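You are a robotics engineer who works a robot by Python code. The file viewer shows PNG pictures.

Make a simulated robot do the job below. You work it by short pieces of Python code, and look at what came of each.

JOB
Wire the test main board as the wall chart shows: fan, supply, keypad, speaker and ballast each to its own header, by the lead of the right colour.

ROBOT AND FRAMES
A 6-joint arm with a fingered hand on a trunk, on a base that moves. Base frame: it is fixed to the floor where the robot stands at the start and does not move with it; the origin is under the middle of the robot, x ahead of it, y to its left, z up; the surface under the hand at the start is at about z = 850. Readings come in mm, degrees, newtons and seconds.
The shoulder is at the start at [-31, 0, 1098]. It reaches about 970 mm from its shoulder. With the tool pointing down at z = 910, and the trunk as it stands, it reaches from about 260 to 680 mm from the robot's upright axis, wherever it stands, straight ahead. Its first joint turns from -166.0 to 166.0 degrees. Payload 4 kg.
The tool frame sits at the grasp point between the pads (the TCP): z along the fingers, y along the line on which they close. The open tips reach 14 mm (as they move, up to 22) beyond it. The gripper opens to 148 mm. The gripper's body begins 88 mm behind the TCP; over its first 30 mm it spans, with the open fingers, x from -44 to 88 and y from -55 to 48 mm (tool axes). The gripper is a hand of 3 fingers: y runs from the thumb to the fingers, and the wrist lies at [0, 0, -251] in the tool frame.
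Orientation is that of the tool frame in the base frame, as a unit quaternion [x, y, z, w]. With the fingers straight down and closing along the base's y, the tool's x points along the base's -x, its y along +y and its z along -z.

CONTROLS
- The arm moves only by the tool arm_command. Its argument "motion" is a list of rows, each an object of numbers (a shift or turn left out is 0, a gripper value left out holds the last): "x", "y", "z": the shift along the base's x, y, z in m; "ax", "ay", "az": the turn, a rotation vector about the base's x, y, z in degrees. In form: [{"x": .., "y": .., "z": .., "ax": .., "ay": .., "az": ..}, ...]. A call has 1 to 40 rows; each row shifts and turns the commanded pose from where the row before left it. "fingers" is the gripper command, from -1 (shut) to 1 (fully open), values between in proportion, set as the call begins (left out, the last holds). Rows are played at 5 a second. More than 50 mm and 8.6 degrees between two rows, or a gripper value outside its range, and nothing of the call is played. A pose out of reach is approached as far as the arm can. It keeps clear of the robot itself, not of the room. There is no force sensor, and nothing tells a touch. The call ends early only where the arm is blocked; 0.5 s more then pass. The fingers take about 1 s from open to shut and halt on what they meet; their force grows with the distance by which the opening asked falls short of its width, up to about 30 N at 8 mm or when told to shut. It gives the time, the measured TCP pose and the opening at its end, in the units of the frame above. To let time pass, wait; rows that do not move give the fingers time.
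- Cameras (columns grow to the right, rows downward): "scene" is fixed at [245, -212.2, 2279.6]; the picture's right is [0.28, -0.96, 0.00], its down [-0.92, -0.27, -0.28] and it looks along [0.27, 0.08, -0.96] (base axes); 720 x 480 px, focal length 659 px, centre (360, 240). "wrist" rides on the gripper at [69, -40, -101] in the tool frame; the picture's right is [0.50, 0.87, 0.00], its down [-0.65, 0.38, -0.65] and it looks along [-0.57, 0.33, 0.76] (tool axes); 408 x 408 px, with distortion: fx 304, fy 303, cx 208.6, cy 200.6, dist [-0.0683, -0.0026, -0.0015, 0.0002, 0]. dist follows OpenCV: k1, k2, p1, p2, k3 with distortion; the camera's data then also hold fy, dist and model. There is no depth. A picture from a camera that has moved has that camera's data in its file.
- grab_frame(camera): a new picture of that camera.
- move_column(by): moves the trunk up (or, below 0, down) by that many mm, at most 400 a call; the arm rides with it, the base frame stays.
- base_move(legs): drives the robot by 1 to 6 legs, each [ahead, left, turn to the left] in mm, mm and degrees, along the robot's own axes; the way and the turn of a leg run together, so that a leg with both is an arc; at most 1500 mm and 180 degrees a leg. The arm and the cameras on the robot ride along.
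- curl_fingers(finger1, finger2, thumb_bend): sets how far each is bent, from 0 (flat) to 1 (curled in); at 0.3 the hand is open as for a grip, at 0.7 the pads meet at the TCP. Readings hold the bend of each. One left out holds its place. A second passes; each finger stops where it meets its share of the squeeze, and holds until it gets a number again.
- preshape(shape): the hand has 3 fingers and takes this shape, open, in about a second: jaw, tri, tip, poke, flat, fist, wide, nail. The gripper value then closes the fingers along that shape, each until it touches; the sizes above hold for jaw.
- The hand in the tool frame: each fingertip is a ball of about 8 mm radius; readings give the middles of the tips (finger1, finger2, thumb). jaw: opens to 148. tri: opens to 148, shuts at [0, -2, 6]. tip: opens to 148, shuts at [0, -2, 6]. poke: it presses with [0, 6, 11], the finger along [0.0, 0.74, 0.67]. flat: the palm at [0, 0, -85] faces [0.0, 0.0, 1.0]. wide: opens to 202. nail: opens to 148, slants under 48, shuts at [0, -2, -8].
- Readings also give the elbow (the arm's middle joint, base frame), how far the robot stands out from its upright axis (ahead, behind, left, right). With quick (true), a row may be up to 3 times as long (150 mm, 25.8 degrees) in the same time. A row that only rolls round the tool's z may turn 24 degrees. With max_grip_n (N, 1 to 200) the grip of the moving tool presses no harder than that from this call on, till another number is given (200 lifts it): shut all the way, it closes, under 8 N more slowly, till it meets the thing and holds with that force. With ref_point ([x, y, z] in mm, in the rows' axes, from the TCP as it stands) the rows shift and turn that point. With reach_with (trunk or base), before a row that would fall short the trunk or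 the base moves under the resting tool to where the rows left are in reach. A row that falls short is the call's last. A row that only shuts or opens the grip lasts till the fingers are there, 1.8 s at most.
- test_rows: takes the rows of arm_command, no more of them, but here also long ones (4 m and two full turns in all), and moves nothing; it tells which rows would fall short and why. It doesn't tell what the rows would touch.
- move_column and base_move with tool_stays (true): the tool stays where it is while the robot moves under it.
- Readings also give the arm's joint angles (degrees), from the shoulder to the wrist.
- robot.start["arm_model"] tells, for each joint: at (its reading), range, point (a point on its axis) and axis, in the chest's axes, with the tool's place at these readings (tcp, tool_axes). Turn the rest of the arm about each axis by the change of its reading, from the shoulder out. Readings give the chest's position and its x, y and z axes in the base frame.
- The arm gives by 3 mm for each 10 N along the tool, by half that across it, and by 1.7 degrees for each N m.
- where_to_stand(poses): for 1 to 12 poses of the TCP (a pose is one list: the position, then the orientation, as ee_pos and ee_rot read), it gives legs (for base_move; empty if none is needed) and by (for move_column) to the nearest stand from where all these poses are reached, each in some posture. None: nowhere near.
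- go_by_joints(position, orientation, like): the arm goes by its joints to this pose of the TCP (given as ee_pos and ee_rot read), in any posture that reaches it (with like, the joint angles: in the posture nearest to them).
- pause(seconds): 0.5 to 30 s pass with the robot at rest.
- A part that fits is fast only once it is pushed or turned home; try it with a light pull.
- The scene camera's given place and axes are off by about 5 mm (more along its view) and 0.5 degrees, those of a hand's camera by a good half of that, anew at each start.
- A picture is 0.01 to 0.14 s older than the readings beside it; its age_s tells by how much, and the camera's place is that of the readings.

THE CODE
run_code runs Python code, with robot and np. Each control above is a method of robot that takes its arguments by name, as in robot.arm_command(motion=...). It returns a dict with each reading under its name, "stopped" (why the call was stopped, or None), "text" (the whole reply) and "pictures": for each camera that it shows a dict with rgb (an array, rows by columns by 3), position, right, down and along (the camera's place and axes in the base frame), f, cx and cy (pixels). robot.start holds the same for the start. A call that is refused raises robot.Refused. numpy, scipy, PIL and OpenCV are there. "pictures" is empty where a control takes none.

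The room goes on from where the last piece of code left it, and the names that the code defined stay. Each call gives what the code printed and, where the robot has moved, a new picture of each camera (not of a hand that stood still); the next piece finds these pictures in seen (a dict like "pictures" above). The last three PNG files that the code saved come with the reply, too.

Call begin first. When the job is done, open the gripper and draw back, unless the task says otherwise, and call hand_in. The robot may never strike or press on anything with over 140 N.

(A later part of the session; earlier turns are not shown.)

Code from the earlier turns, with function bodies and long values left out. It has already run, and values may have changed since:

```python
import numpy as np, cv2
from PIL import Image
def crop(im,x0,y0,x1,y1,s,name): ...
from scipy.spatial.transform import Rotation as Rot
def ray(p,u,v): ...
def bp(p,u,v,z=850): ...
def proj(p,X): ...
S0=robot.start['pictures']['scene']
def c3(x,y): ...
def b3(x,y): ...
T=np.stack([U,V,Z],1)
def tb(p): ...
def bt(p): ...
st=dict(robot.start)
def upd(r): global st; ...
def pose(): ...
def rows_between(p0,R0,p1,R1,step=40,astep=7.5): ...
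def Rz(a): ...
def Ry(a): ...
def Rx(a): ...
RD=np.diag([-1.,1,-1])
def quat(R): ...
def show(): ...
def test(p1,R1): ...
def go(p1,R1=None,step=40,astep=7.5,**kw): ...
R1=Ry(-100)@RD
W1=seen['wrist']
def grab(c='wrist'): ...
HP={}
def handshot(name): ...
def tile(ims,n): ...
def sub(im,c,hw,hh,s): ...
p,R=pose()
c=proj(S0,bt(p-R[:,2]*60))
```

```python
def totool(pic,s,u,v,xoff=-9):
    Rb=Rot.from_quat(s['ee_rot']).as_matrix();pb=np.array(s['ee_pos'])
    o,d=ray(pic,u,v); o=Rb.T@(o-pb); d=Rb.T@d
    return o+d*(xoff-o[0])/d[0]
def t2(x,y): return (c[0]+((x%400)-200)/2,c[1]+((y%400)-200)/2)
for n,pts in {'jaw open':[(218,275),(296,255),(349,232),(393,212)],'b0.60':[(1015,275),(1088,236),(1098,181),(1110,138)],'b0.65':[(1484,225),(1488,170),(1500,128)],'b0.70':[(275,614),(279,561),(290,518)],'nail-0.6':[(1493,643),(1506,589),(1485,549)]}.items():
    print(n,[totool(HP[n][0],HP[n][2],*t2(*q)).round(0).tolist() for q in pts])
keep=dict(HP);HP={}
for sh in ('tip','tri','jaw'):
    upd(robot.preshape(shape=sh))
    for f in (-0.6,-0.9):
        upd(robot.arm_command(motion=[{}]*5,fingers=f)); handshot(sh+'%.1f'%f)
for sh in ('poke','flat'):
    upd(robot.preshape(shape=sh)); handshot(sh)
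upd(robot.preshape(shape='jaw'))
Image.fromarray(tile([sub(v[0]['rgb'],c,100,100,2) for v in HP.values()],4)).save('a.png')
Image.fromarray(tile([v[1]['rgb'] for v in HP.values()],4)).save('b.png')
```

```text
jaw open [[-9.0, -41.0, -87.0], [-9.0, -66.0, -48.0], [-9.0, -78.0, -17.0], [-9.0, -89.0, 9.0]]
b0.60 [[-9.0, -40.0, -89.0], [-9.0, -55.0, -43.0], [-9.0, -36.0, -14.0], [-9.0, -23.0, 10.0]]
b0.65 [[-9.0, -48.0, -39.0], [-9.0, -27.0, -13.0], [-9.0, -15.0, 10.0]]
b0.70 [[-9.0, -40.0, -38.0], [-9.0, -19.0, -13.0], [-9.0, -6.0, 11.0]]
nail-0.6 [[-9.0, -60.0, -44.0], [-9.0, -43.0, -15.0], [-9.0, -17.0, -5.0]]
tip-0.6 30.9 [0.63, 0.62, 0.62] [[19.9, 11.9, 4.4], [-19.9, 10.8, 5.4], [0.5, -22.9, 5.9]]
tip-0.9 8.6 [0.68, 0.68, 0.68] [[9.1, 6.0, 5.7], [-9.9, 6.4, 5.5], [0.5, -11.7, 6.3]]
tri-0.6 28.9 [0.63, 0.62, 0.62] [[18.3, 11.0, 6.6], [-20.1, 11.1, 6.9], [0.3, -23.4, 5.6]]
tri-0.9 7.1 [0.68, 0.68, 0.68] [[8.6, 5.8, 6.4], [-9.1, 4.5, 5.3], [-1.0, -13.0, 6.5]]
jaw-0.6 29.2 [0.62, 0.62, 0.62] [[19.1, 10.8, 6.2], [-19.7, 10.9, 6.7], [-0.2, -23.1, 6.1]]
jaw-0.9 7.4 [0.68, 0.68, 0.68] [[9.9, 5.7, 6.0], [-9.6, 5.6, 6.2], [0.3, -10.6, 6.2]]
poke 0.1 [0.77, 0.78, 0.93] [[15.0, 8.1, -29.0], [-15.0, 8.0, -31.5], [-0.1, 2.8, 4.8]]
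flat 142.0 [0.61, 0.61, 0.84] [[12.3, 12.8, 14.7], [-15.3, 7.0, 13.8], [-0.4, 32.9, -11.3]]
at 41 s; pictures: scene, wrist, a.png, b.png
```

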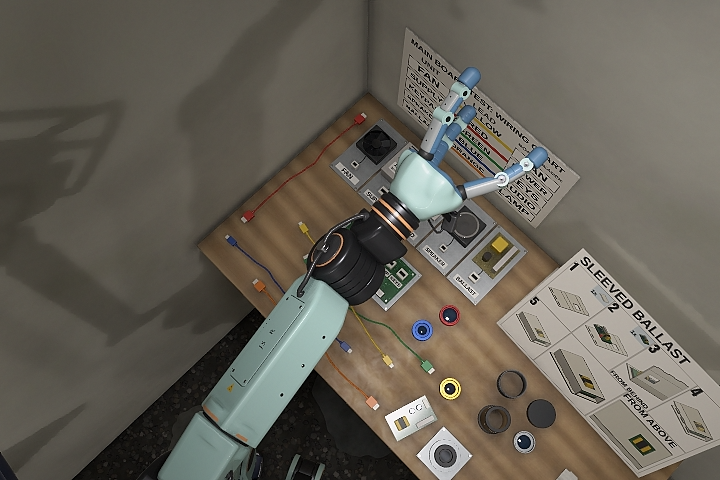

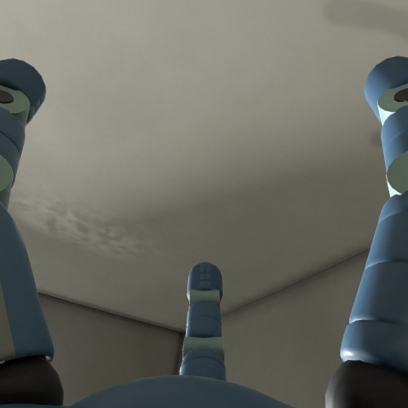

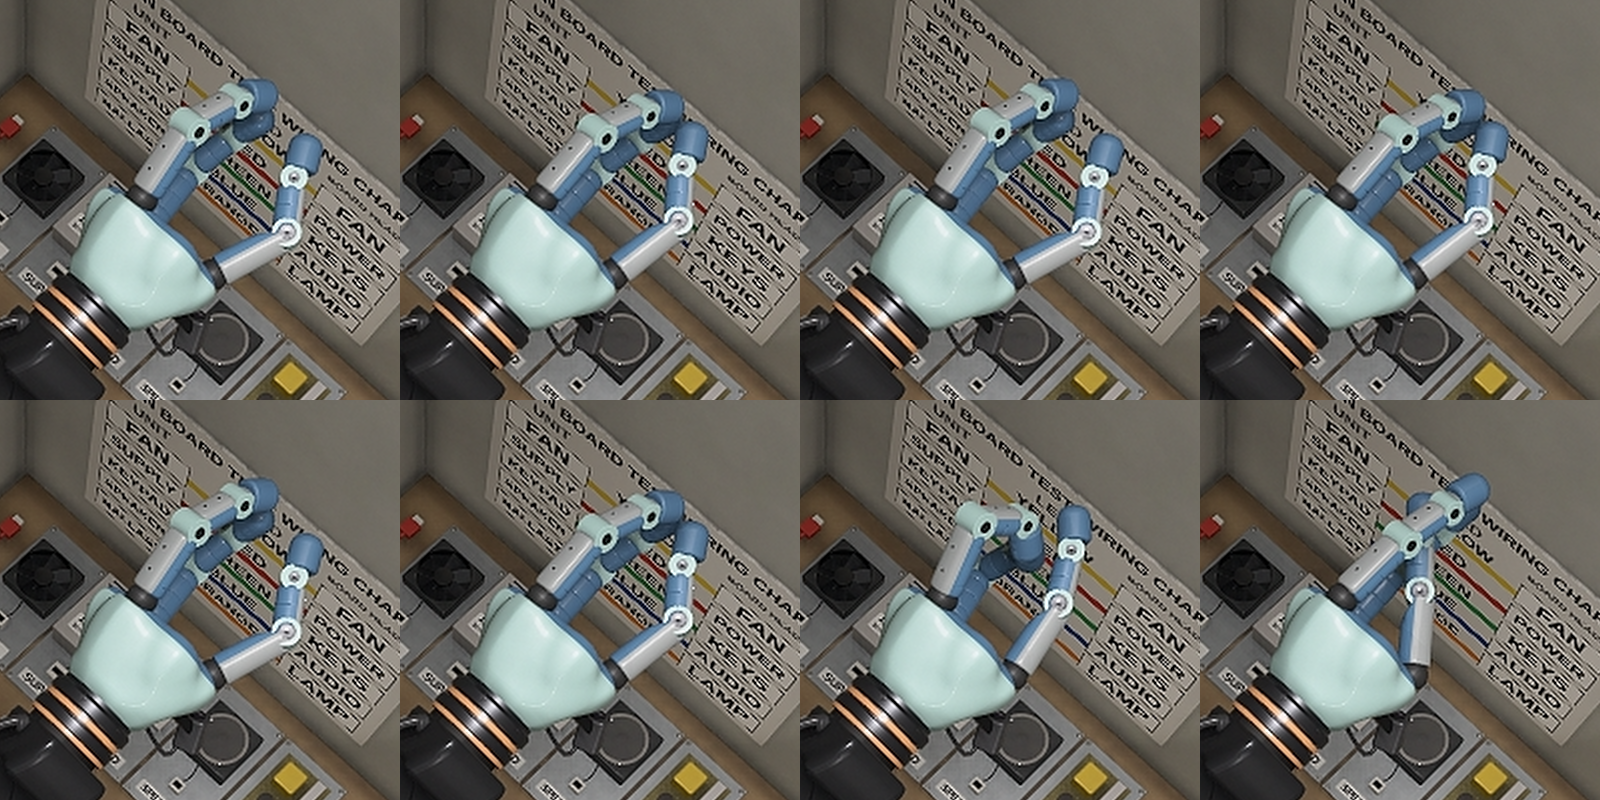

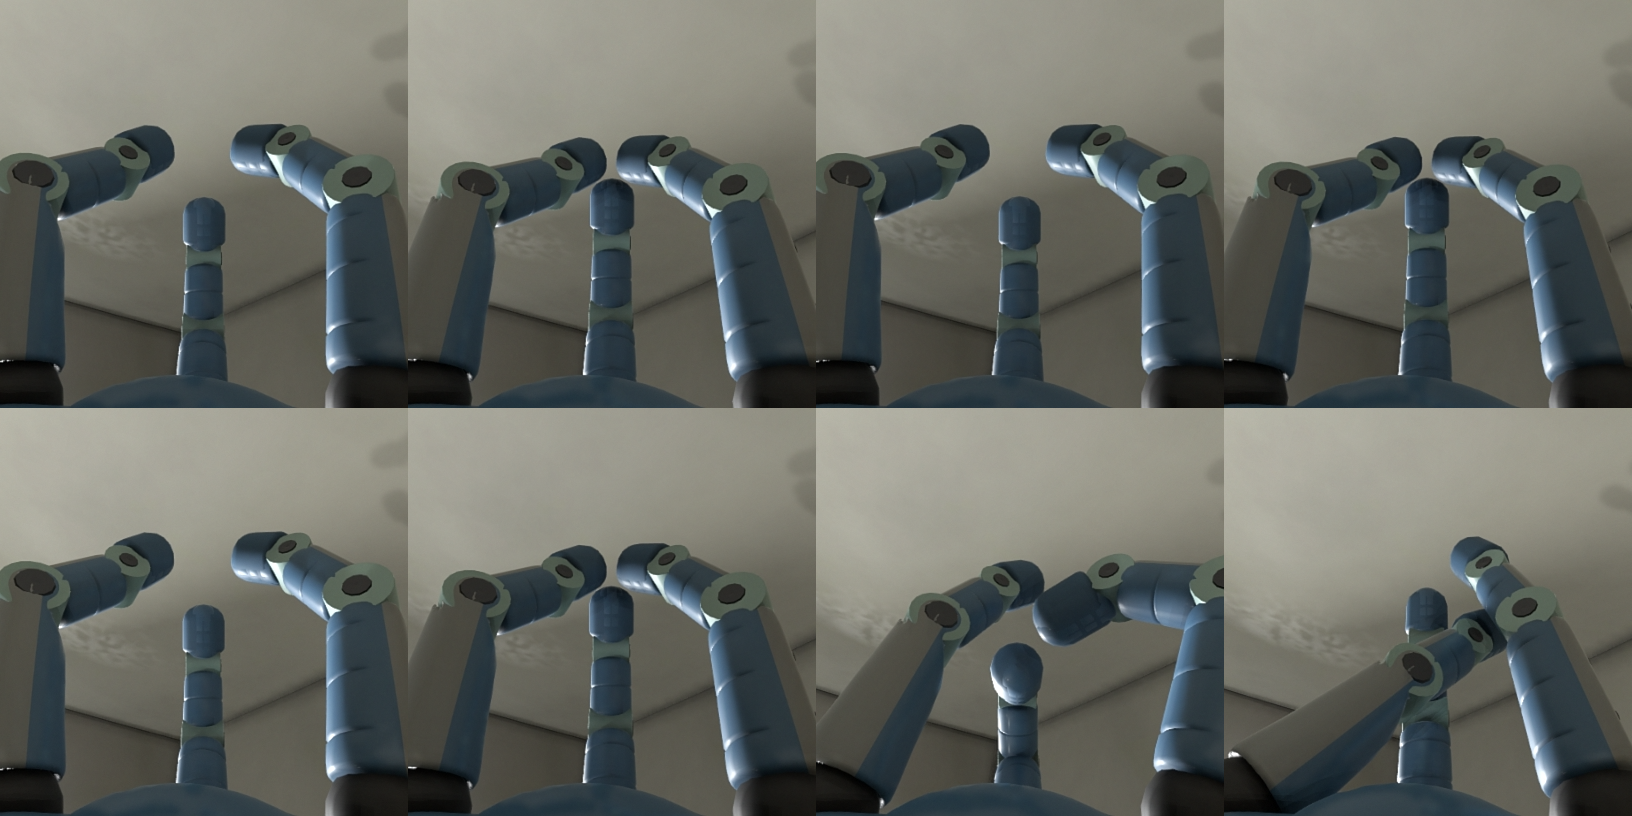

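```python
go([700,80,1300],Ry(-90)@RD)
go([480,0,1200],Ry(-25)@RD);show()
Rv=Rz(120)@RD
test([330,-330,1150],Rz(60)@RD)
go([330,-330,1150],Rz(60)@RD);show()
for uv in [(240,455),(305,465)]: print([tb(bp(S0,*uv,z)) for z in (50,150,300)])
```

```text
pos [ 620.1   48.8 1264.8] x [-0.381, 0.001, -0.924] y [0.003, 1.0, -0.0] z [0.924, -0.003, -0.381] w 148.1 bend [0.3, 0.3, 0.3]
  q [22.5, -0.5, 0.0, 105.8, -97.5, 5.0, 13.3] out [627.0, 293.0, 357.0, 344.0] elbow [  58.1   17.9 1464.4]
would fall short: row 1, 2, 3, 4, 5, 6, 7, 8, 9 (row 1: the arm can't take that pose from this posture; short by 25.0 mm and 4.0 degrees; another posture of the arm reaches the last pose; with reach_with the robot looks for a place from which the rows are in reach)
fingertips at the last pose, as now bent (base frame): [[48.0, -451.0, 1144.0], [169.0, -377.0, 1144.0], [172.0, -519.0, 1145.0]]
pos [ 614.    39.1 1261.3] x [-0.395, -0.019, -0.919] y [-0.016, 1.0, -0.014] z [0.919, 0.009, -0.395] w 148.1 bend [0.3, 0.3, 0.3]
  q [24.4, -1.4, 0.0, 107.0, -90.1, 2.4, 4.4] out [617.0, 293.0, 357.0, 350.0] elbow [  52.3   14.4 1466.3]
[array([ -8.7, 152.5,  50. ]), array([  5.9, 142.7, 150. ]), array([ 27.8, 127.9, 300. ])]
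[array([119.2, -16.5,  50. ]), array([128.1, -18.8, 150. ]), array([141.4, -22.1, 300. ])]
at 45 s; pictures: scene, wrist
```

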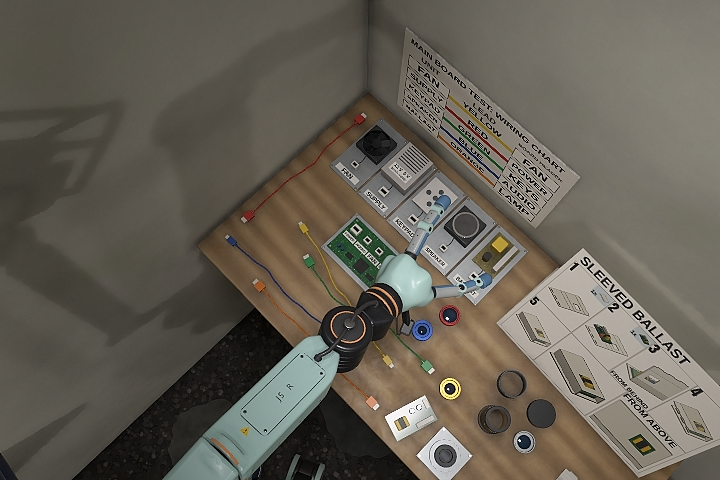

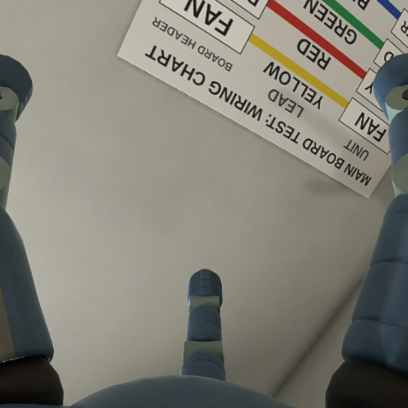

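```python
def go(p1,R1=None,step=40,astep=7.5,check=True,**kw):
    p0,R0=pose()
    if R1 is None: R1=R0
    rows=rows_between(p0,R0,p1,R1,step,astep)
    for i in range(0,len(rows),40):
        if check:
            t=robot.test_rows(motion=rows[i:i+40])['text']
            if 'every row is in reach' not in t: raise RuntimeError(t)
        r=upd(robot.arm_command(motion=rows[i:i+40],**kw))
        if r.get('stopped'): raise RuntimeError('stopped')
    p,R=pose()
    e=np.linalg.norm(p-np.array(p1))
    if e>8: print('ERR',p-np.array(p1),r['text'][:300])
    return r
def gj(p,R,like=None):
    kw={} if like is None else dict(like=list(map(float,like)))
    return upd(robot.go_by_joints(position=bt(p).tolist(),orientation=quat(R),**kw))
gj([500,0,1200],Ry(-25)@RD,like=[31,-5,0,105,6,53,-93]);show()
go([330,-330,1150],Rz(30)@RD);show()
```

```text
pos [ 500.7    0.5 1201.3] x [-0.907, 0.001, -0.42] y [0.002, 1.0, -0.002] z [0.42, -0.003, -0.907] w 148.1 bend [0.3, 0.3, 0.3]
  q [30.7, -1.9, 0.0, 96.9, 5.9, 52.5, -93.0] out [527.0, 293.0, 357.0, 328.0] elbow [  48.3   12.6 1467. ]
pos [ 331.4 -330.9 1148.4] x [-0.866, -0.5, -0.0] y [-0.5, 0.866, 0.002] z [-0.001, 0.002, -1.0] w 148.1 bend [0.3, 0.3, 0.3]
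  q [76.1, 12.5, 0.0, 89.8, 8.9, 75.9, -169.3] out [260.0, 293.0, 357.0, 541.0] elbow [ 101.3  -74.4 1446.9]
at 50 s; pictures: scene, wrist
```

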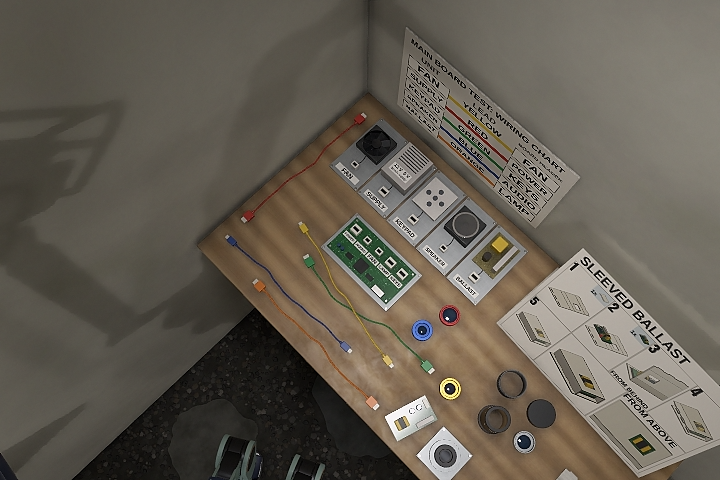

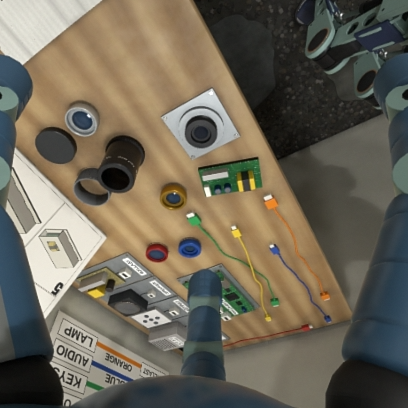

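```python
go([420,-100,1150],RD);show()
r=upd(robot.base_move(legs=[[40,0,-29]]));print(r['text']);show()
```

```text
pos [ 417.8 -100.  1151.8] x [-1.0, -0.005, -0.005] y [-0.005, 1.0, -0.003] z [0.005, -0.003, -1.0] w 148.1 bend [0.3, 0.3, 0.3]
  q [44.2, 4.4, 0.0, 94.7, 6.3, 74.3, -106.8] out [408.0, 293.0, 357.0, 374.0] elbow [  87.9   -4.2 1456.9]
t: 54.1
ee_pos: [173.3, -417.1, 1151.3]
ee_rot: [0.487, 0.873, -0.002, 0.003]
gripper_width: 148.1
shape: jaw
bend: [0.3, 0.3, 0.3]
fingertips: [[71.1, 41.0, 6.1], [-70.7, 40.3, 5.9], [0.2, -81.7, 5.6]]
joint angles: [44.4, 4.4, 0.0, 94.7, 6.6, 74.3, -106.6]
elbow: [78.4, -86.1, 1456.9]
trunk travel left (down, up): [-250.0, 67.0]
robot x, y, heading: [31.0, -12.9, -29.1]
stands out: [408.0, 293.0, 357.0, 373.0]
chest position: [-16.0, 19.0, 1102.2]
chest axes: [[0.8638, -0.4797, -0.1541], [0.4855, 0.8742, 0.0], [0.1347, -0.0748, 0.9881]]
pos [ 353.8 -280.8 1151.3] x [-0.872, 0.49, -0.007] y [0.49, 0.872, -0.001] z [0.006, -0.004, -1.0] w 148.1 bend [0.3, 0.3, 0.3]
  q [44.4, 4.4, 0.0, 94.7, 6.6, 74.3, -106.6] out [408.0, 293.0, 357.0, 373.0] elbow [ 110.3  -37.3 1456.9]
at 54 s; pictures: scene, wrist
```

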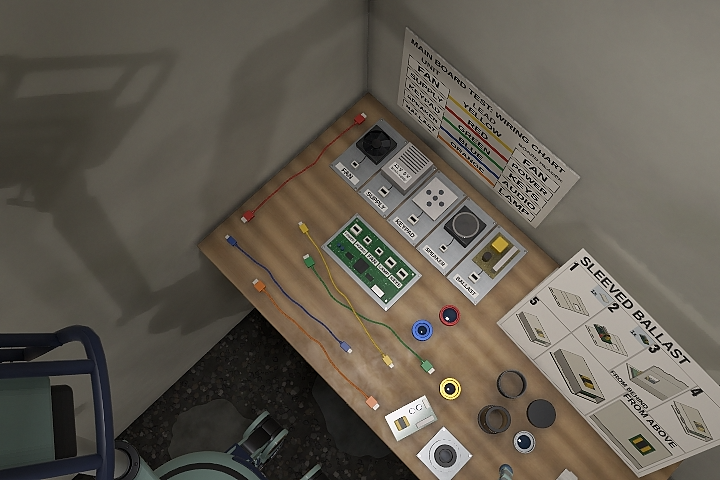

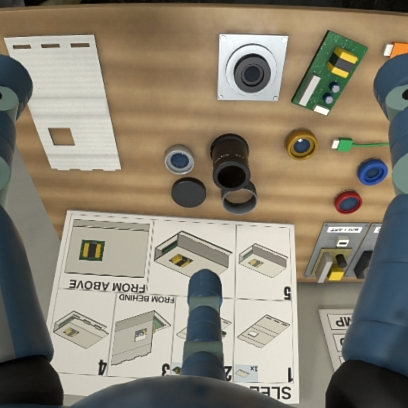

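```python
r=upd(robot.base_move(legs=[[35,75,0]]));print(st['robot x, y, heading'],st['t']);show()
AM=robot.start['arm_model']
JI=[0,1,3,4,5,6]
def chest(s=None):
    s=s or st
    return tb(s['chest position']), T.T@np.array(s['chest axes']).T
def fk(q,ch=None,full=False):
    cp,cR=ch or chest()
    R=np.eye(3);t=np.zeros(3);pts=[]
    for i in JI:
        a=np.array(AM['axis'][i]);a=a/np.linalg.norm(a);pt=np.array(AM['point'][i])
        pts.append(cp+cR@(R@pt+t))
        Ri=Rot.from_rotvec(a*np.radians(q[i]-AM['at'][i])).as_matrix()
        t=R@(pt-Ri@pt)+t;R=R@Ri
    p=cp+cR@(R@np.array(AM['tcp'])+t);Rt=cR@R@np.array(AM['tool_axes']).T
    return (p,Rt,pts) if full else (p,Rt)
print(fk(st['joint angles']),pose())
from scipy.optimize import least_squares
def ik(p,R,q0=None,ch=None):
    q0=np.array(q0 if q0 is not None else st['joint angles'],float)
    lo=np.array([AM['range'][i][0] for i in JI]);hi=np.array([AM['range'][i][1] for i in JI])
    def f(x):
        q=np.zeros(7);q[JI]=x;pp,RR=fk(q,ch)
        return np.r_[pp-p,Rot.from_matrix(RR@R.T).as_rotvec()*300]
    s=least_squares(f,np.clip(q0[JI],lo+1,hi-1),bounds=(lo,hi))
    q=np.zeros(7);q[JI]=s.x
    return q,np.linalg.norm(s.fun)
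CAMP=np.array([69,-40,-101.])
p,R=pose();w=seen['wrist']
go([400,50,1100],RD);w=grab();p,R=pose()
CAMP=R.T@(tb(w['position'])-p);CAMR=R.T@T.T@np.stack([w['right'],w['down'],w['along']],1)
print(CAMP.round(2).tolist(),CAMR.round(4).tolist());show()
```

```text
[101.0, 39.4, -29.0] 55.8
pos [ 390.5 -203.6 1150.5] x [-0.873, 0.487, -0.009] y [0.487, 0.873, 0.0] z [0.008, -0.004, -1.0] w 148.1 bend [0.3, 0.3, 0.3]
  q [44.4, 4.4, 0.0, 94.7, 6.5, 74.3, -106.6] out [409.0, 293.0, 357.0, 373.0] elbow [ 145.6   37.7 1457.3]
(array([ 389.7, -203.8, 1151.4]), array([[-0.9,  0.5,  0. ],
       [ 0.5,  0.9, -0. ],
       [-0. , -0. , -1. ]])) (array([ 390.5, -203.6, 1150.5]), array([[-0.9,  0.5,  0. ],
       [ 0.5,  0.9, -0. ],
       [-0. ,  0. , -1. ]]))
[68.92, -39.97, -101.6] [[0.4988, -0.6546, -0.5681], [0.8667, 0.3784, 0.3249], [0.0022, -0.6546, 0.756]]
pos [ 399.3   50.5 1099.6] x [-1.0, -0.005, 0.005] y [-0.005, 1.0, -0.003] z [-0.005, -0.003, -1.0] w 148.1 bend [0.3, 0.3, 0.3]
  q [6.3, -9.3, 0.0, 117.3, 0.9, 63.3, -96.8] out [410.0, 293.0, 357.0, 260.0] elbow [  75.7   89.1 1472.8]
at 58 s; pictures: scene, wrist
```

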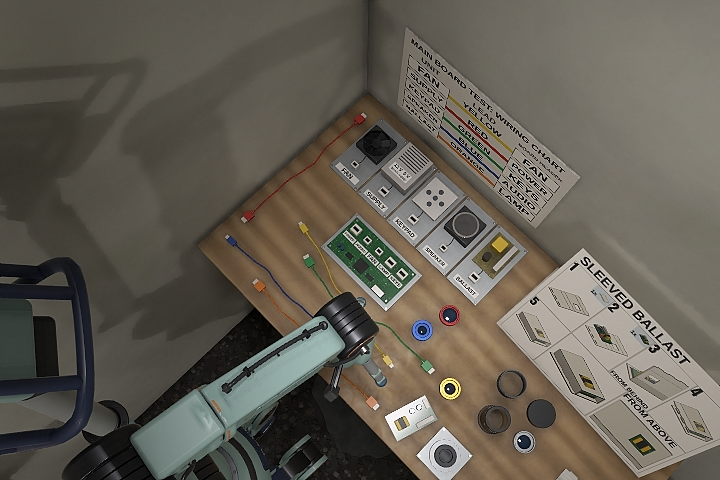

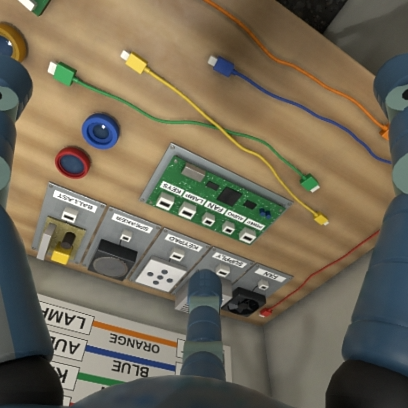

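```python
PICS=[]
def snap(tag=''):
    w=grab('wrist'); p,R=pose()
    d=dict(rgb=w['rgb'],p=p,R=R,tag=tag,w=w,tips=np.array(st['fingertips']),cp=tb(w['position']),cR=T.T@np.stack([w['right'],w['down'],w['along']],1))
    PICS.append(d); return d
def lookpose(X,R,depth,uv=(208,130)):
    d=np.array([(uv[0]-208.6)/304,(uv[1]-200.6)/303,1])*depth
    return np.array(X,float)-R@(CAMP+CAMR@d)
def big(d,name='a.png',s=3,box=None):
    im=d['rgb']
    if box: im=im[box[1]:box[3],box[0]:box[2]]
    Image.fromarray(im).resize((int(im.shape[1]*s),int(im.shape[0]*s)),Image.LANCZOS).save(name)
Rv=Rz(-30)@RD   # camera looks along +u
p=lookpose([490,-35,855],Rv,150,(208,120));print(p)
go(p,Rv);big(snap('plugsB'),'a.png');show()
p=lookpose([617,178,868],Rv,150,(208,120));print(p)
go([500,0,950],Rv);go(p,Rv);big(snap('board'),'b.png');show()
```

```text
[501.7 -34.1 892.9]
pos [501.1 -35.6 893.5] x [-0.861, 0.509, 0.005] y [0.509, 0.861, 0.004] z [-0.002, 0.006, -1.0] w 148.1 bend [0.3, 0.3, 0.3]
  q [15.3, 24.2, 0.0, 109.4, 4.2, 38.0, -78.0] out [520.0, 293.0, 357.0, 260.0] elbow [ 269.    35.6 1393.7]
[628.7 178.9 905.9]
pos [626.2 178.4 906.2] x [-0.867, 0.499, 0.002] y [0.499, 0.867, -0.004] z [-0.004, -0.002, -1.0] w 148.1 bend [0.3, 0.3, 0.3]
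  q [-9.3, 36.9, 0.0, 81.0, -1.9, 53.6, -49.7] out [646.0, 293.0, 357.0, 260.0] elbow [ 333.7  123.9 1332. ]
at 62 s; pictures: scene, wrist, a.png, b.png
```

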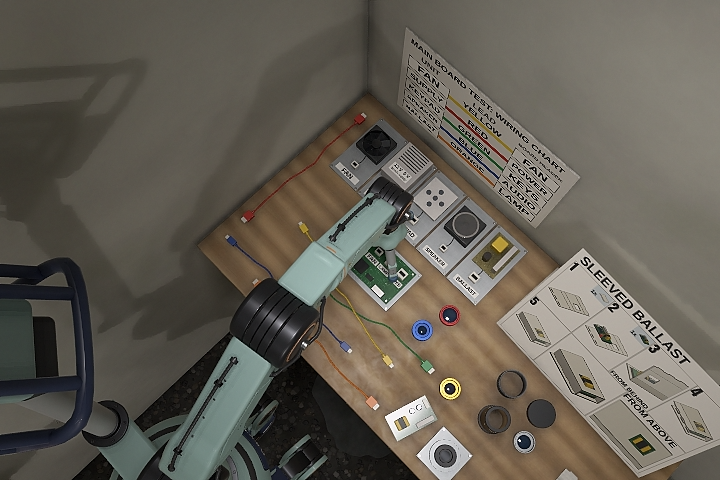

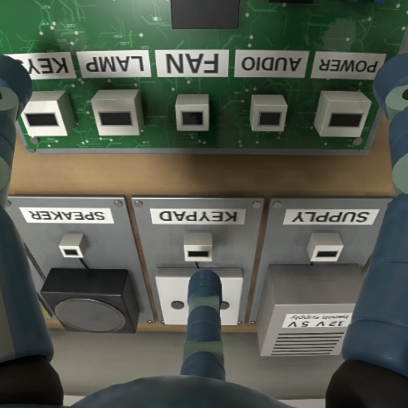

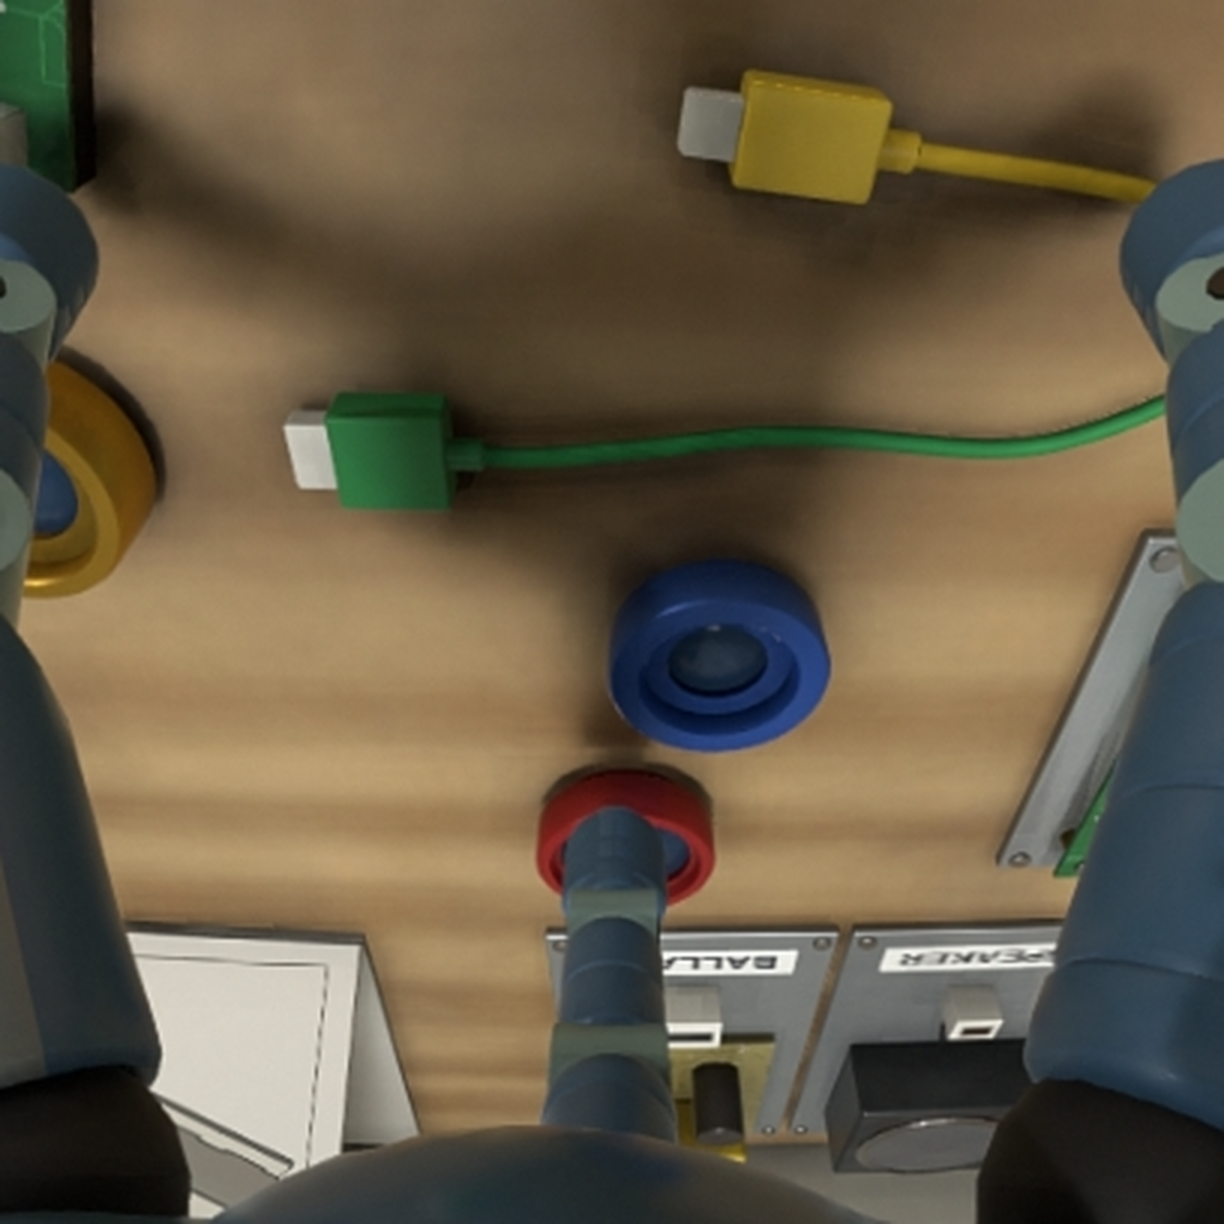

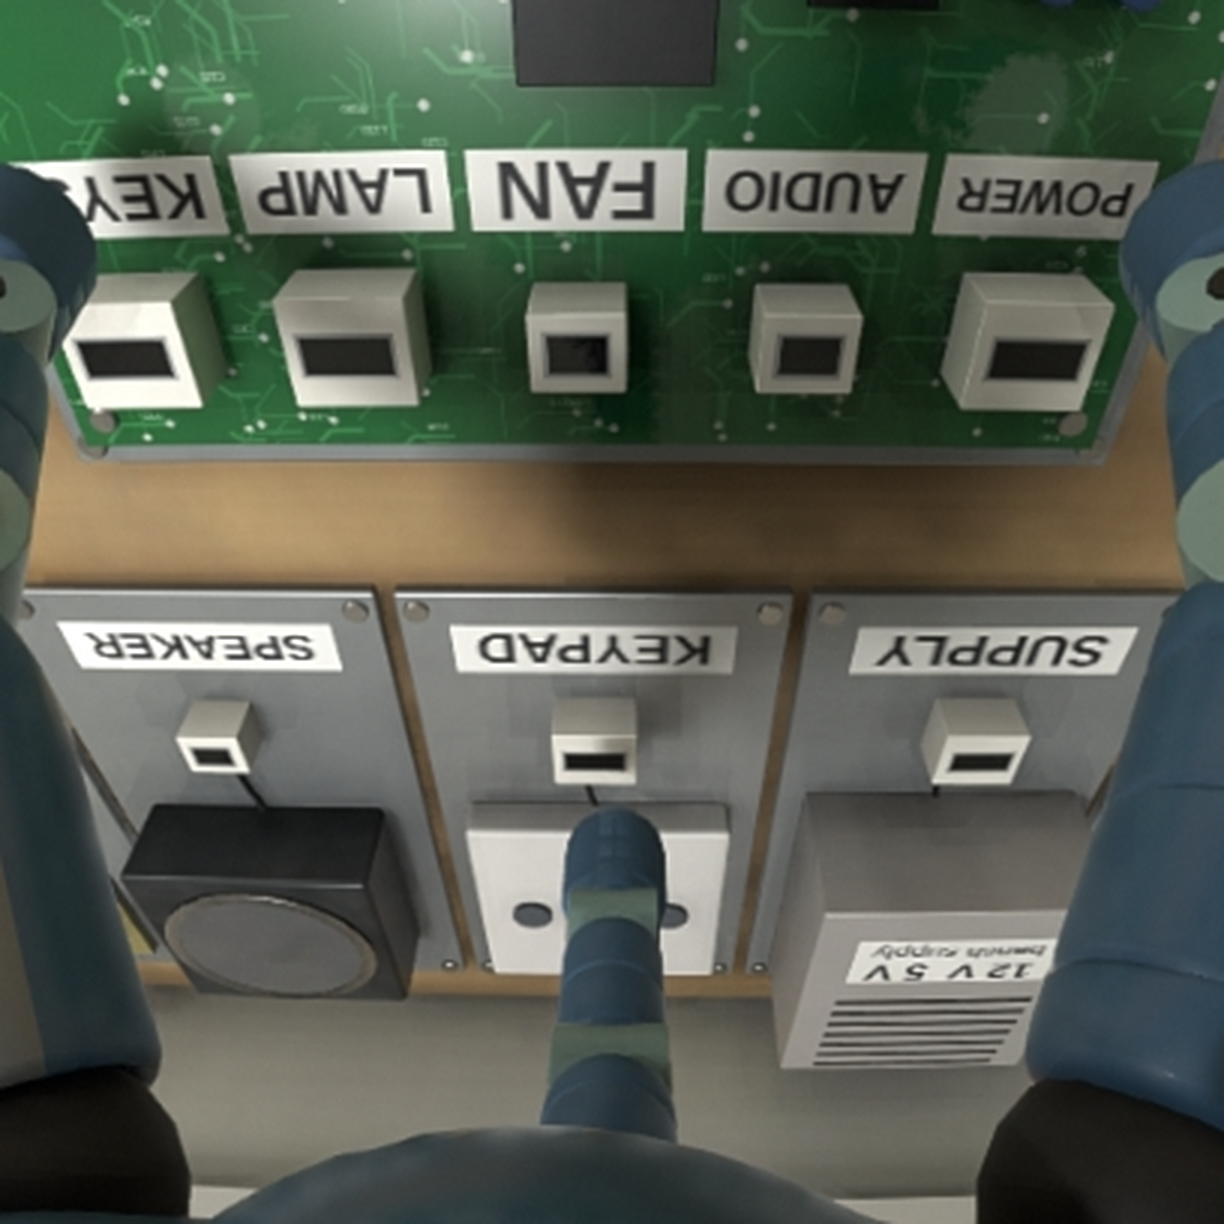

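```python
def handpts(p,R,rt=(82,82,82)):
    # centres and radii of spheres that cover the hand
    P=[]
    for ang,r in zip((30,150,270),rt):
        e=np.array([np.cos(np.radians(ang)),np.sin(np.radians(ang)),0])
        pip=np.interp(r,[8,17,26,50,82],[40,48,55,64,66]);dip=np.interp(r,[8,17,26,50,82],[19,27,36,56,78])
        pz=np.interp(r,[8,26,82],[-37,-41,-46])
        ch=[(r,6),(dip,-12),(pip,pz),(38,-87)]
        for (r0,z0),(r1,z1) in zip(ch[:-1],ch[1:]):
            for t in np.linspace(0,1,6): P.append(np.r_[e*(r0+(r1-r0)*t)+[0,0,z0+(z1-z0)*t],9.5 if (t>0 or z0<6) else 8.5])
    for z in (-100,-115): 
        for a in range(0,360,30): P.append([36*np.cos(np.radians(a)),36*np.sin(np.radians(a)),z,14])
    P.append([69,-40,-103,20]);P.append([55,-32,-118,16])
    for z in (-150,-180,-210): P.append([0,0,z,42])
    P.append([0,0,-251,65])
    P=np.array(P,float)
    return p+P[:,:3]@R.T,P[:,3]
def lowest(p,R,rt=(82,82,82)):
    c,r=handpts(p,R,rt); return (c[:,2]-r).min(),(c[:,1]+r).max(),(c[:,0]+r).max()
go([600,178,960],Rv)
views=[(-30,0,0,190,(208,120)),(-30,15,0,200,(208,170)),(-30,30,0,220,(208,200)),(-70,10,0,210,(208,130)),(-110,0,0,200,(208,120)),(-150,0,0,200,(208,120)),(-150,0,15,220,(208,160)),(-110,0,20,220,(208,160)),(-30,-15,0,210,(208,120)),(10,0,0,200,(208,120)),(45,0,0,200,(208,120)),(45,0,-20,220,(208,170)),(0,10,-15,220,(208,170)),(-30,0,0,280,(208,120))]
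for yaw,ty,tx,dep,uv in views:
    R=Rx(tx)@Ry(ty)@Rz(yaw)@RD
    p=lookpose([600,178,860],R,dep,uv); lo=lowest(p,R)
    if lo[0]<915: p[2]+=915-lo[0]
    q,e=ik(p,R)
    print(yaw,ty,tx,p,np.round(lo),q,round(e,1))
```

```text
-30 0 0 [593.5 179.1 935.1] [921. 259. 684.] [ -9.8  29.9   0.   89.2  -1.9  52.3 -49. ] 0.0
-30 15 0 [581.5 179.1 950.5] [894. 259. 711.] [ -9.   36.8   0.   74.5   1.   74.7 -51.3] 0.0
-30 30 0 [577.1 179.2 969.7] [894. 259. 768.] [ -8.2  47.2   0.   55.2   3.   98.5 -51.8] 0.0
-70 10 0 [600.5 192.2 950.5] [925. 282. 709.] [-10.3  36.5   0.   74.4   0.2  70.2  -9.7] 0.0
-110 0 0 [599.2 189.  944.4] [930. 288. 671.] [-10.8  30.1   0.   86.9  -2.   54.3  31.9] 0.0
-150 0 0 [606.5 187.  944.4] [930. 276. 697.] [-10.4  31.1   0.   85.1  -2.   55.1  71.5] 0.0
-150 0 15 [622.  190.8 950.4] [918. 269. 713.] [-4.  32.3  0.  83.1 17.4 56.  54.2] 0.0
-110 0 20 [593.9 188.4 956.8] [911. 248. 666.] [-1.7 28.3  0.  90.7 24.6 54.2  6.9] 0.0
-30 -15 0 [560.7 179.2 946.5] [922. 259. 650.] [-12.   17.8   0.  110.7 -10.2  28.4 -39.9] 0.0
10 0 0 [590.9 171.8 944.4] [930. 237. 663.] [ -9.1  28.6   0.   89.7  -1.8  52.9 -89.8] 0.0
45 0 0 [596.1 167.7 944.4] [930. 256. 663.] [  -8.6   29.2    0.    88.6   -1.6   53.5 -125.4] 0.0
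45 0 -20 [586.6 162.3 956.2] [909. 313. 653.] [ -17.1   30.8    0.    86.7  -24.6   62.5 -104.8] 0.0
0 10 -15 [572.6 178.1 951.7] [912. 307. 681.] [-15.7  34.7   0.   79.5 -14.5  71.9 -66.5] 0.0
-30 0 0 [ 552.7  179.5 1018.8] [1004.  259.  643.] [-11.   18.3   0.   94.   -2.   59.  -48.1] 0.0
at 63 s; pictures: scene, wrist
```

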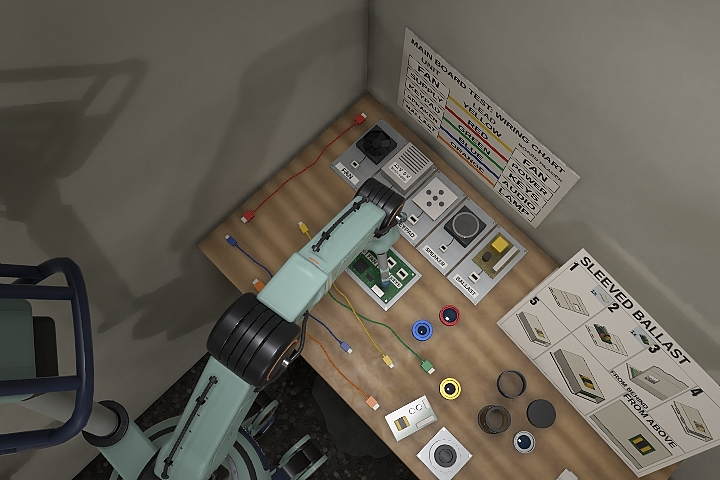

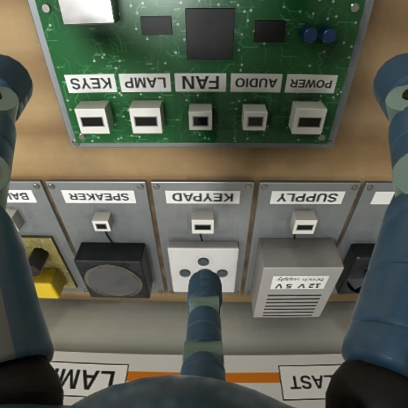

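```python
CAL=[PICS[-1]]
for yaw,ty,tx,dep,uv in views:
    R=Rx(tx)@Ry(ty)@Rz(yaw)@RD
    p=lookpose([600,178,860],R,dep,uv); lo=lowest(p,R)
    if lo[0]<915: p[2]+=915-lo[0]
    try:
        go(p,R); upd(robot.pause(seconds=0.5)); CAL.append(snap('cal'))
    except RuntimeError as e: print(yaw,ty,tx,e)
Image.fromarray(tile([d['rgb'] for d in CAL],4)).save('a.png')
for d in CAL: print(d['R'].T@(d['cp']-d['p']), Rot.from_matrix(CAMR.T@d['R'].T@d['cR']).as_rotvec(degrees=True).round(2).tolist())
```

```text
[  70.   -38.9 -102.1] [-0.03, 0.21, 0.01]
[  69.8  -40.4 -103. ] [0.11, 0.19, 0.11]
[  69.7  -38.5 -102.8] [0.15, 0.12, 0.1]
[  69.1  -38.8 -102.2] [0.02, 0.12, 0.16]
[  68.4  -40.5 -101.9] [0.01, 0.18, 0.04]
[  69.8  -38.9 -102.3] [0.05, 0.18, -0.01]
[  69.4  -41.3 -101. ] [0.01, 0.22, 0.16]
[  68.4  -41.  -103.7] [-0.11, 0.18, -0.02]
[  71.   -40.6 -103.1] [0.16, 0.1, -0.04]
[  69.2  -40.  -100.5] [0.11, 0.01, -0.03]
[  70.1  -39.7 -101.9] [0.01, 0.14, -0.02]
[  69.2  -40.3 -102.7] [0.05, 0.19, 0.12]
[  67.6  -39.5 -102.3] [-0.03, 0.08, -0.02]
[  67.7  -40.  -103.9] [0.19, 0.41, -0.01]
[  70.   -38.5 -103. ] [0.12, -0.0, -0.2]
at 90 s; pictures: scene, wrist, a.png
```

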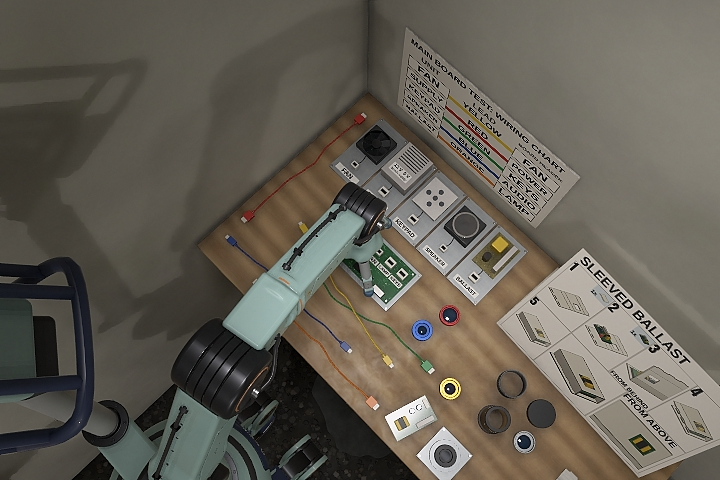

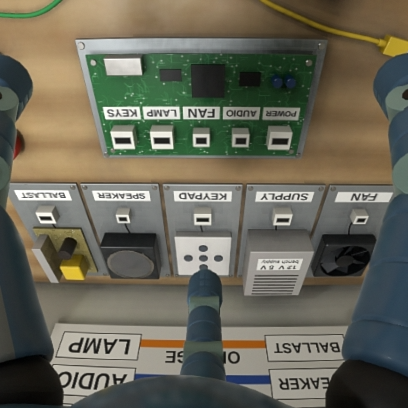

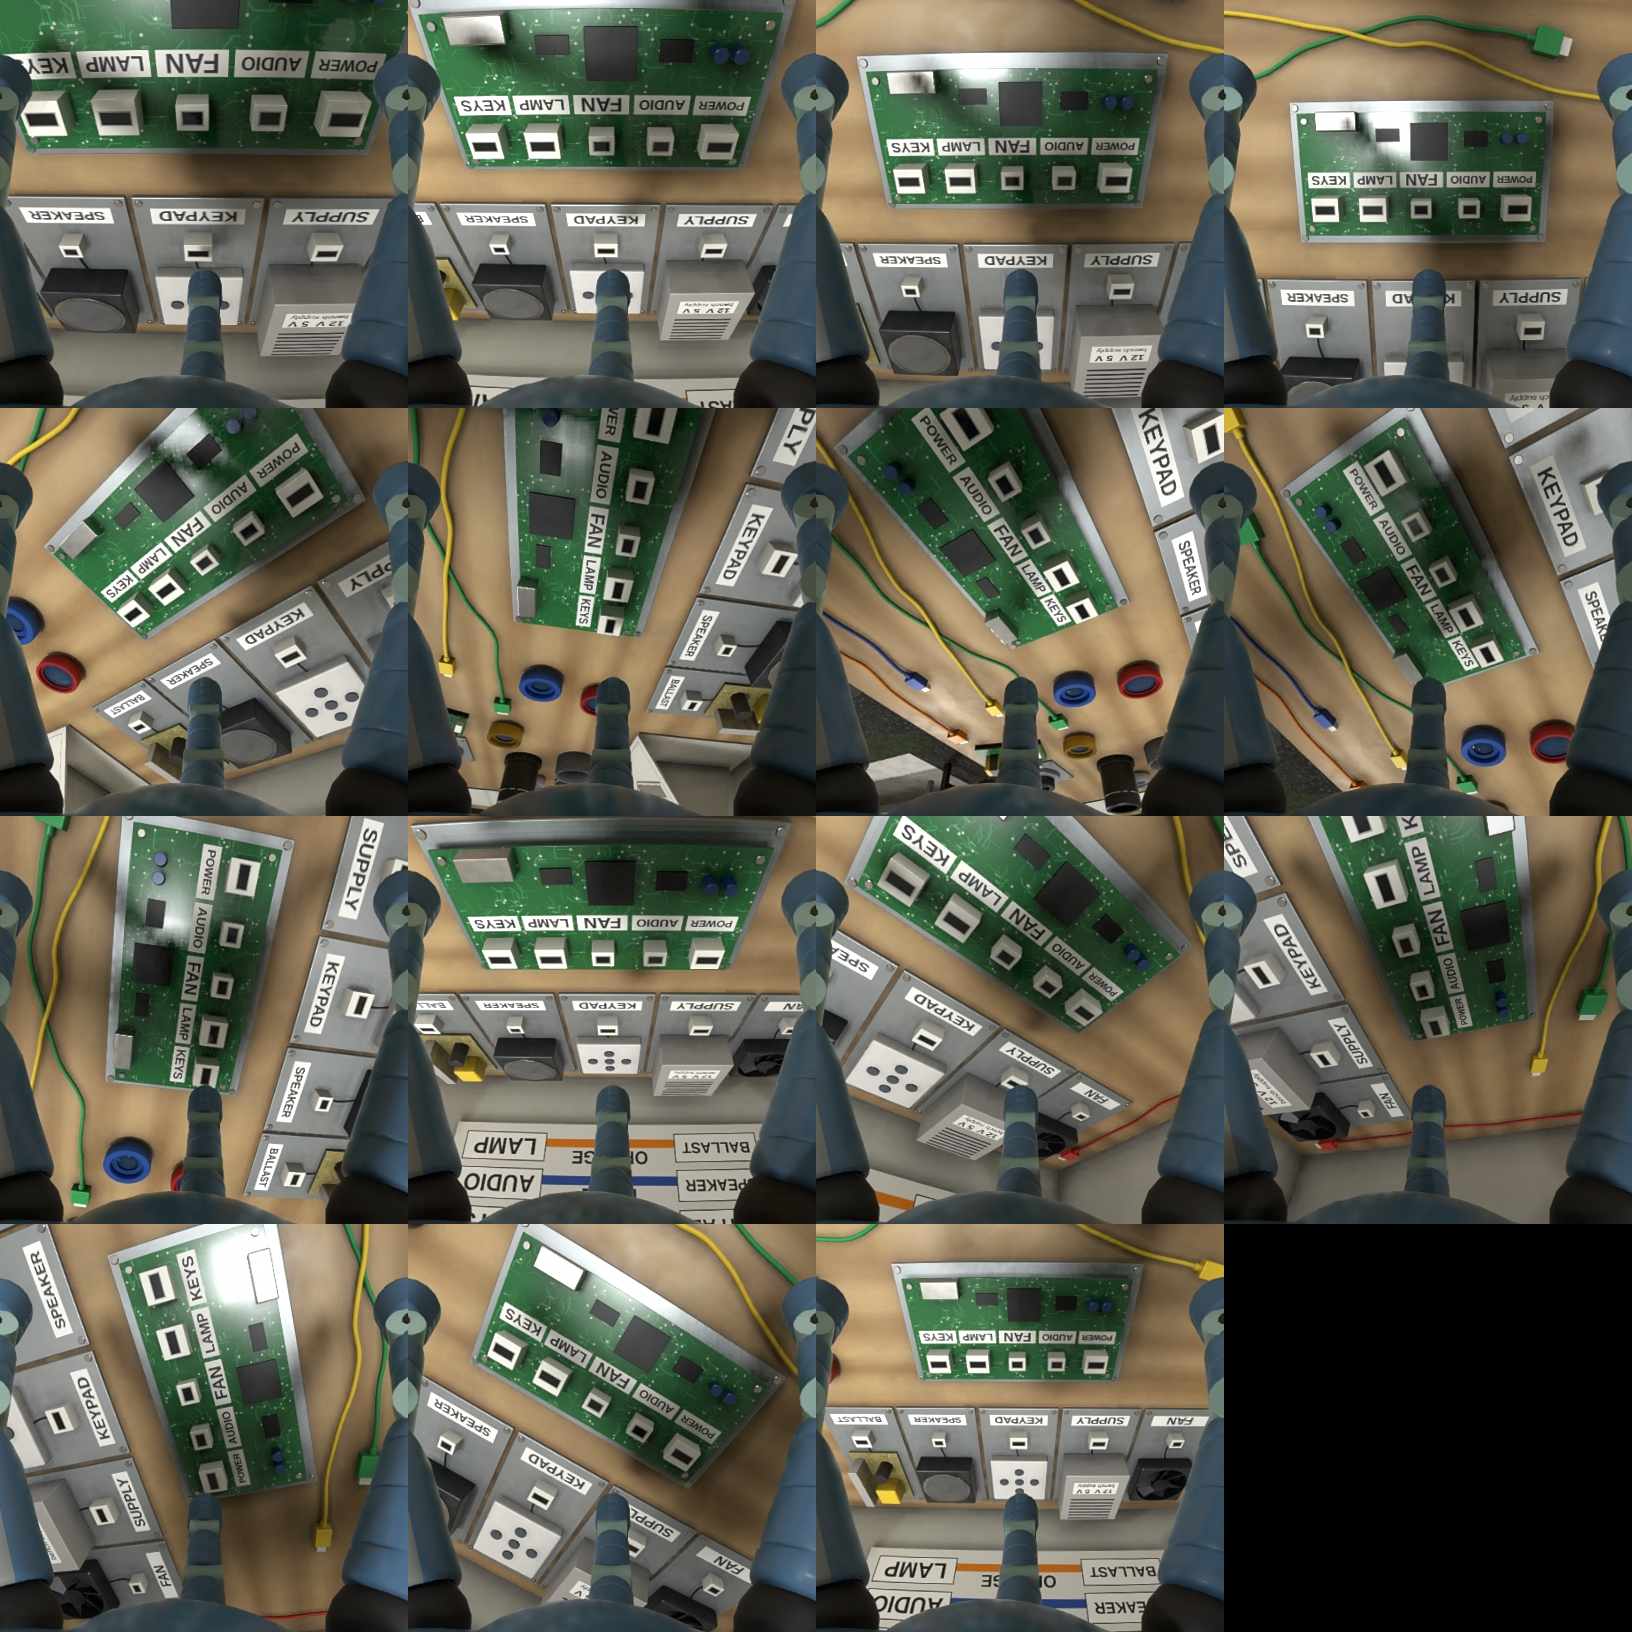

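```python
FX,FY,CX,CY=304.,303.,208.6,200.6
w=CAL[0]['w'];FX,FY,CX,CY=w['f'],w['fy'],w['cx'],w['cy'];DIST=np.array(w['dist'],float);print(FX,FY,CX,CY,DIST.tolist())
KM=np.array([[FX,0,CX],[0,FY,CY],[0,0,1.]])
def pc(Xc):
    x=Xc[...,0]/Xc[...,2];y=Xc[...,1]/Xc[...,2]
    k1,k2,p1,p2,k3=DIST;r2=x*x+y*y;s=1+k1*r2+k2*r2*r2
    bad=(r2>1.6)|(Xc[...,2]<5)
    xd=x*s+2*p1*x*y+p2*(r2+2*x*x);yd=y*s+p1*(r2+2*y*y)+2*p2*x*y
    o=np.stack([FX*xd+CX,FY*yd+CY],-1); o[bad]=-1000; return o
def pj(cp,cR,X): return pc((np.array(X,float)-cp)@cR)
def rays(uv):
    xy=cv2.undistortPointsIter(np.array(uv,float).reshape(-1,1,2),KM,DIST,None,None,(3,30,1e-9))[:,0]
    return np.c_[xy,np.ones(len(xy))]
def unp(cp,cR,uv,z):
    d=rays(uv)@cR.T; return (cp+d*((z-cp[2])/d[:,2])[:,None]).squeeze()
def ortho(im,cp,cR,u0,u1,v0,v1,z,s,interp=cv2.INTER_CUBIC):
    # picture: up = +u, left = +v
    uu=u1-np.arange(int((u1-u0)*s))/s;vv=v1-np.arange(int((v1-v0)*s))/s
    X=np.stack(list(np.meshgrid(uu,vv,indexing='ij'))+[np.full((len(uu),len(vv)),z)],-1)
    m=pj(cp,cR,X).astype(np.float32)
    return cv2.remap(im,m[...,0],m[...,1],interp),m
def meanR(Rs): return Rot.from_matrix(np.array(Rs)).mean().as_matrix()
allp=PICS
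CAMP0=np.mean([d['R'].T@(d['cp']-d['p']) for d in allp],0);CAMR0=meanR([d['R'].T@d['cR'] for d in allp]);print(CAMP0.tolist(),CAMR0.round(4).tolist())
def fuse(d):
    R2=d['cR']@CAMR0.T; Rm=meanR([d['R'],R2]); p2=d['cp']-Rm@CAMP0
    d['Rf']=Rm; d['pf']=(d['p']+p2)/2
for d in PICS: fuse(d)
# mask of the open fingers
stack=np.array([d['rgb'] for d in CAL],float)
mask=np.ones((408,408),np.uint8)
cv2.fillPoly(mask,[np.array([(0,45),(40,60),(38,110),(22,190),(60,330),(70,400),(175,365),(182,265),(228,265),(232,365),(320,395),(338,320),(382,200),(368,70),(407,45),(407,407),(0,407)])],0)
MASKOPEN=mask
sift=cv2.SIFT_create(contrastThreshold=0.03)
FE=[]
for d in CAL:
    cp=d['pf']+d['Rf']@CAMP0;cR=d['Rf']@CAMR0
    o,m=ortho(d['rgb'],cp,cR,500,760,-60,420,857,2.5)
    mk=cv2.remap(mask,m[...,0],m[...,1],cv2.INTER_NEAREST);mk=cv2.erode(mk,np.ones((9,9),np.uint8))
    g=cv2.cvtColor(o,cv2.COLOR_RGB2GRAY)
    kp=sift.detect(g,mk)
    u={}
    for k in kp:
        if k.size<14: k.angle=0;u[(round(k.pt[0],1),round(k.pt[1],1))]=k
    kp,de=sift.compute(g,list(u.values()))
    pts=np.array([k.pt for k in kp]);X=np.c_[760-pts[:,1]/2.5,420-pts[:,0]/2.5,np.full(len(pts),857)]
    FE.append((X,pj(cp,cR,X),de/np.linalg.norm(de,axis=1)[:,None],o))
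print([len(f[0]) for f in FE])
Image.fromarray(tile([f[3][::2,::2] for f in FE[:9]],3)).save('a.png')
```

```text
304.0 303.0 208.6 200.6 [-0.0683, -0.0026, -0.0015, 0.0002, 0.0]
[69.30995872352682, -39.722444782779036, -102.3394068698006] [[0.5002, -0.6552, -0.5662], [0.8659, 0.3784, 0.3271], [-0.0001, -0.6539, 0.7566]]
[670, 866, 820, 688, 1050, 877, 843, 810, 1036, 851, 873, 773, 1111, 1030, 843]
at 90 s; pictures: a.png
```

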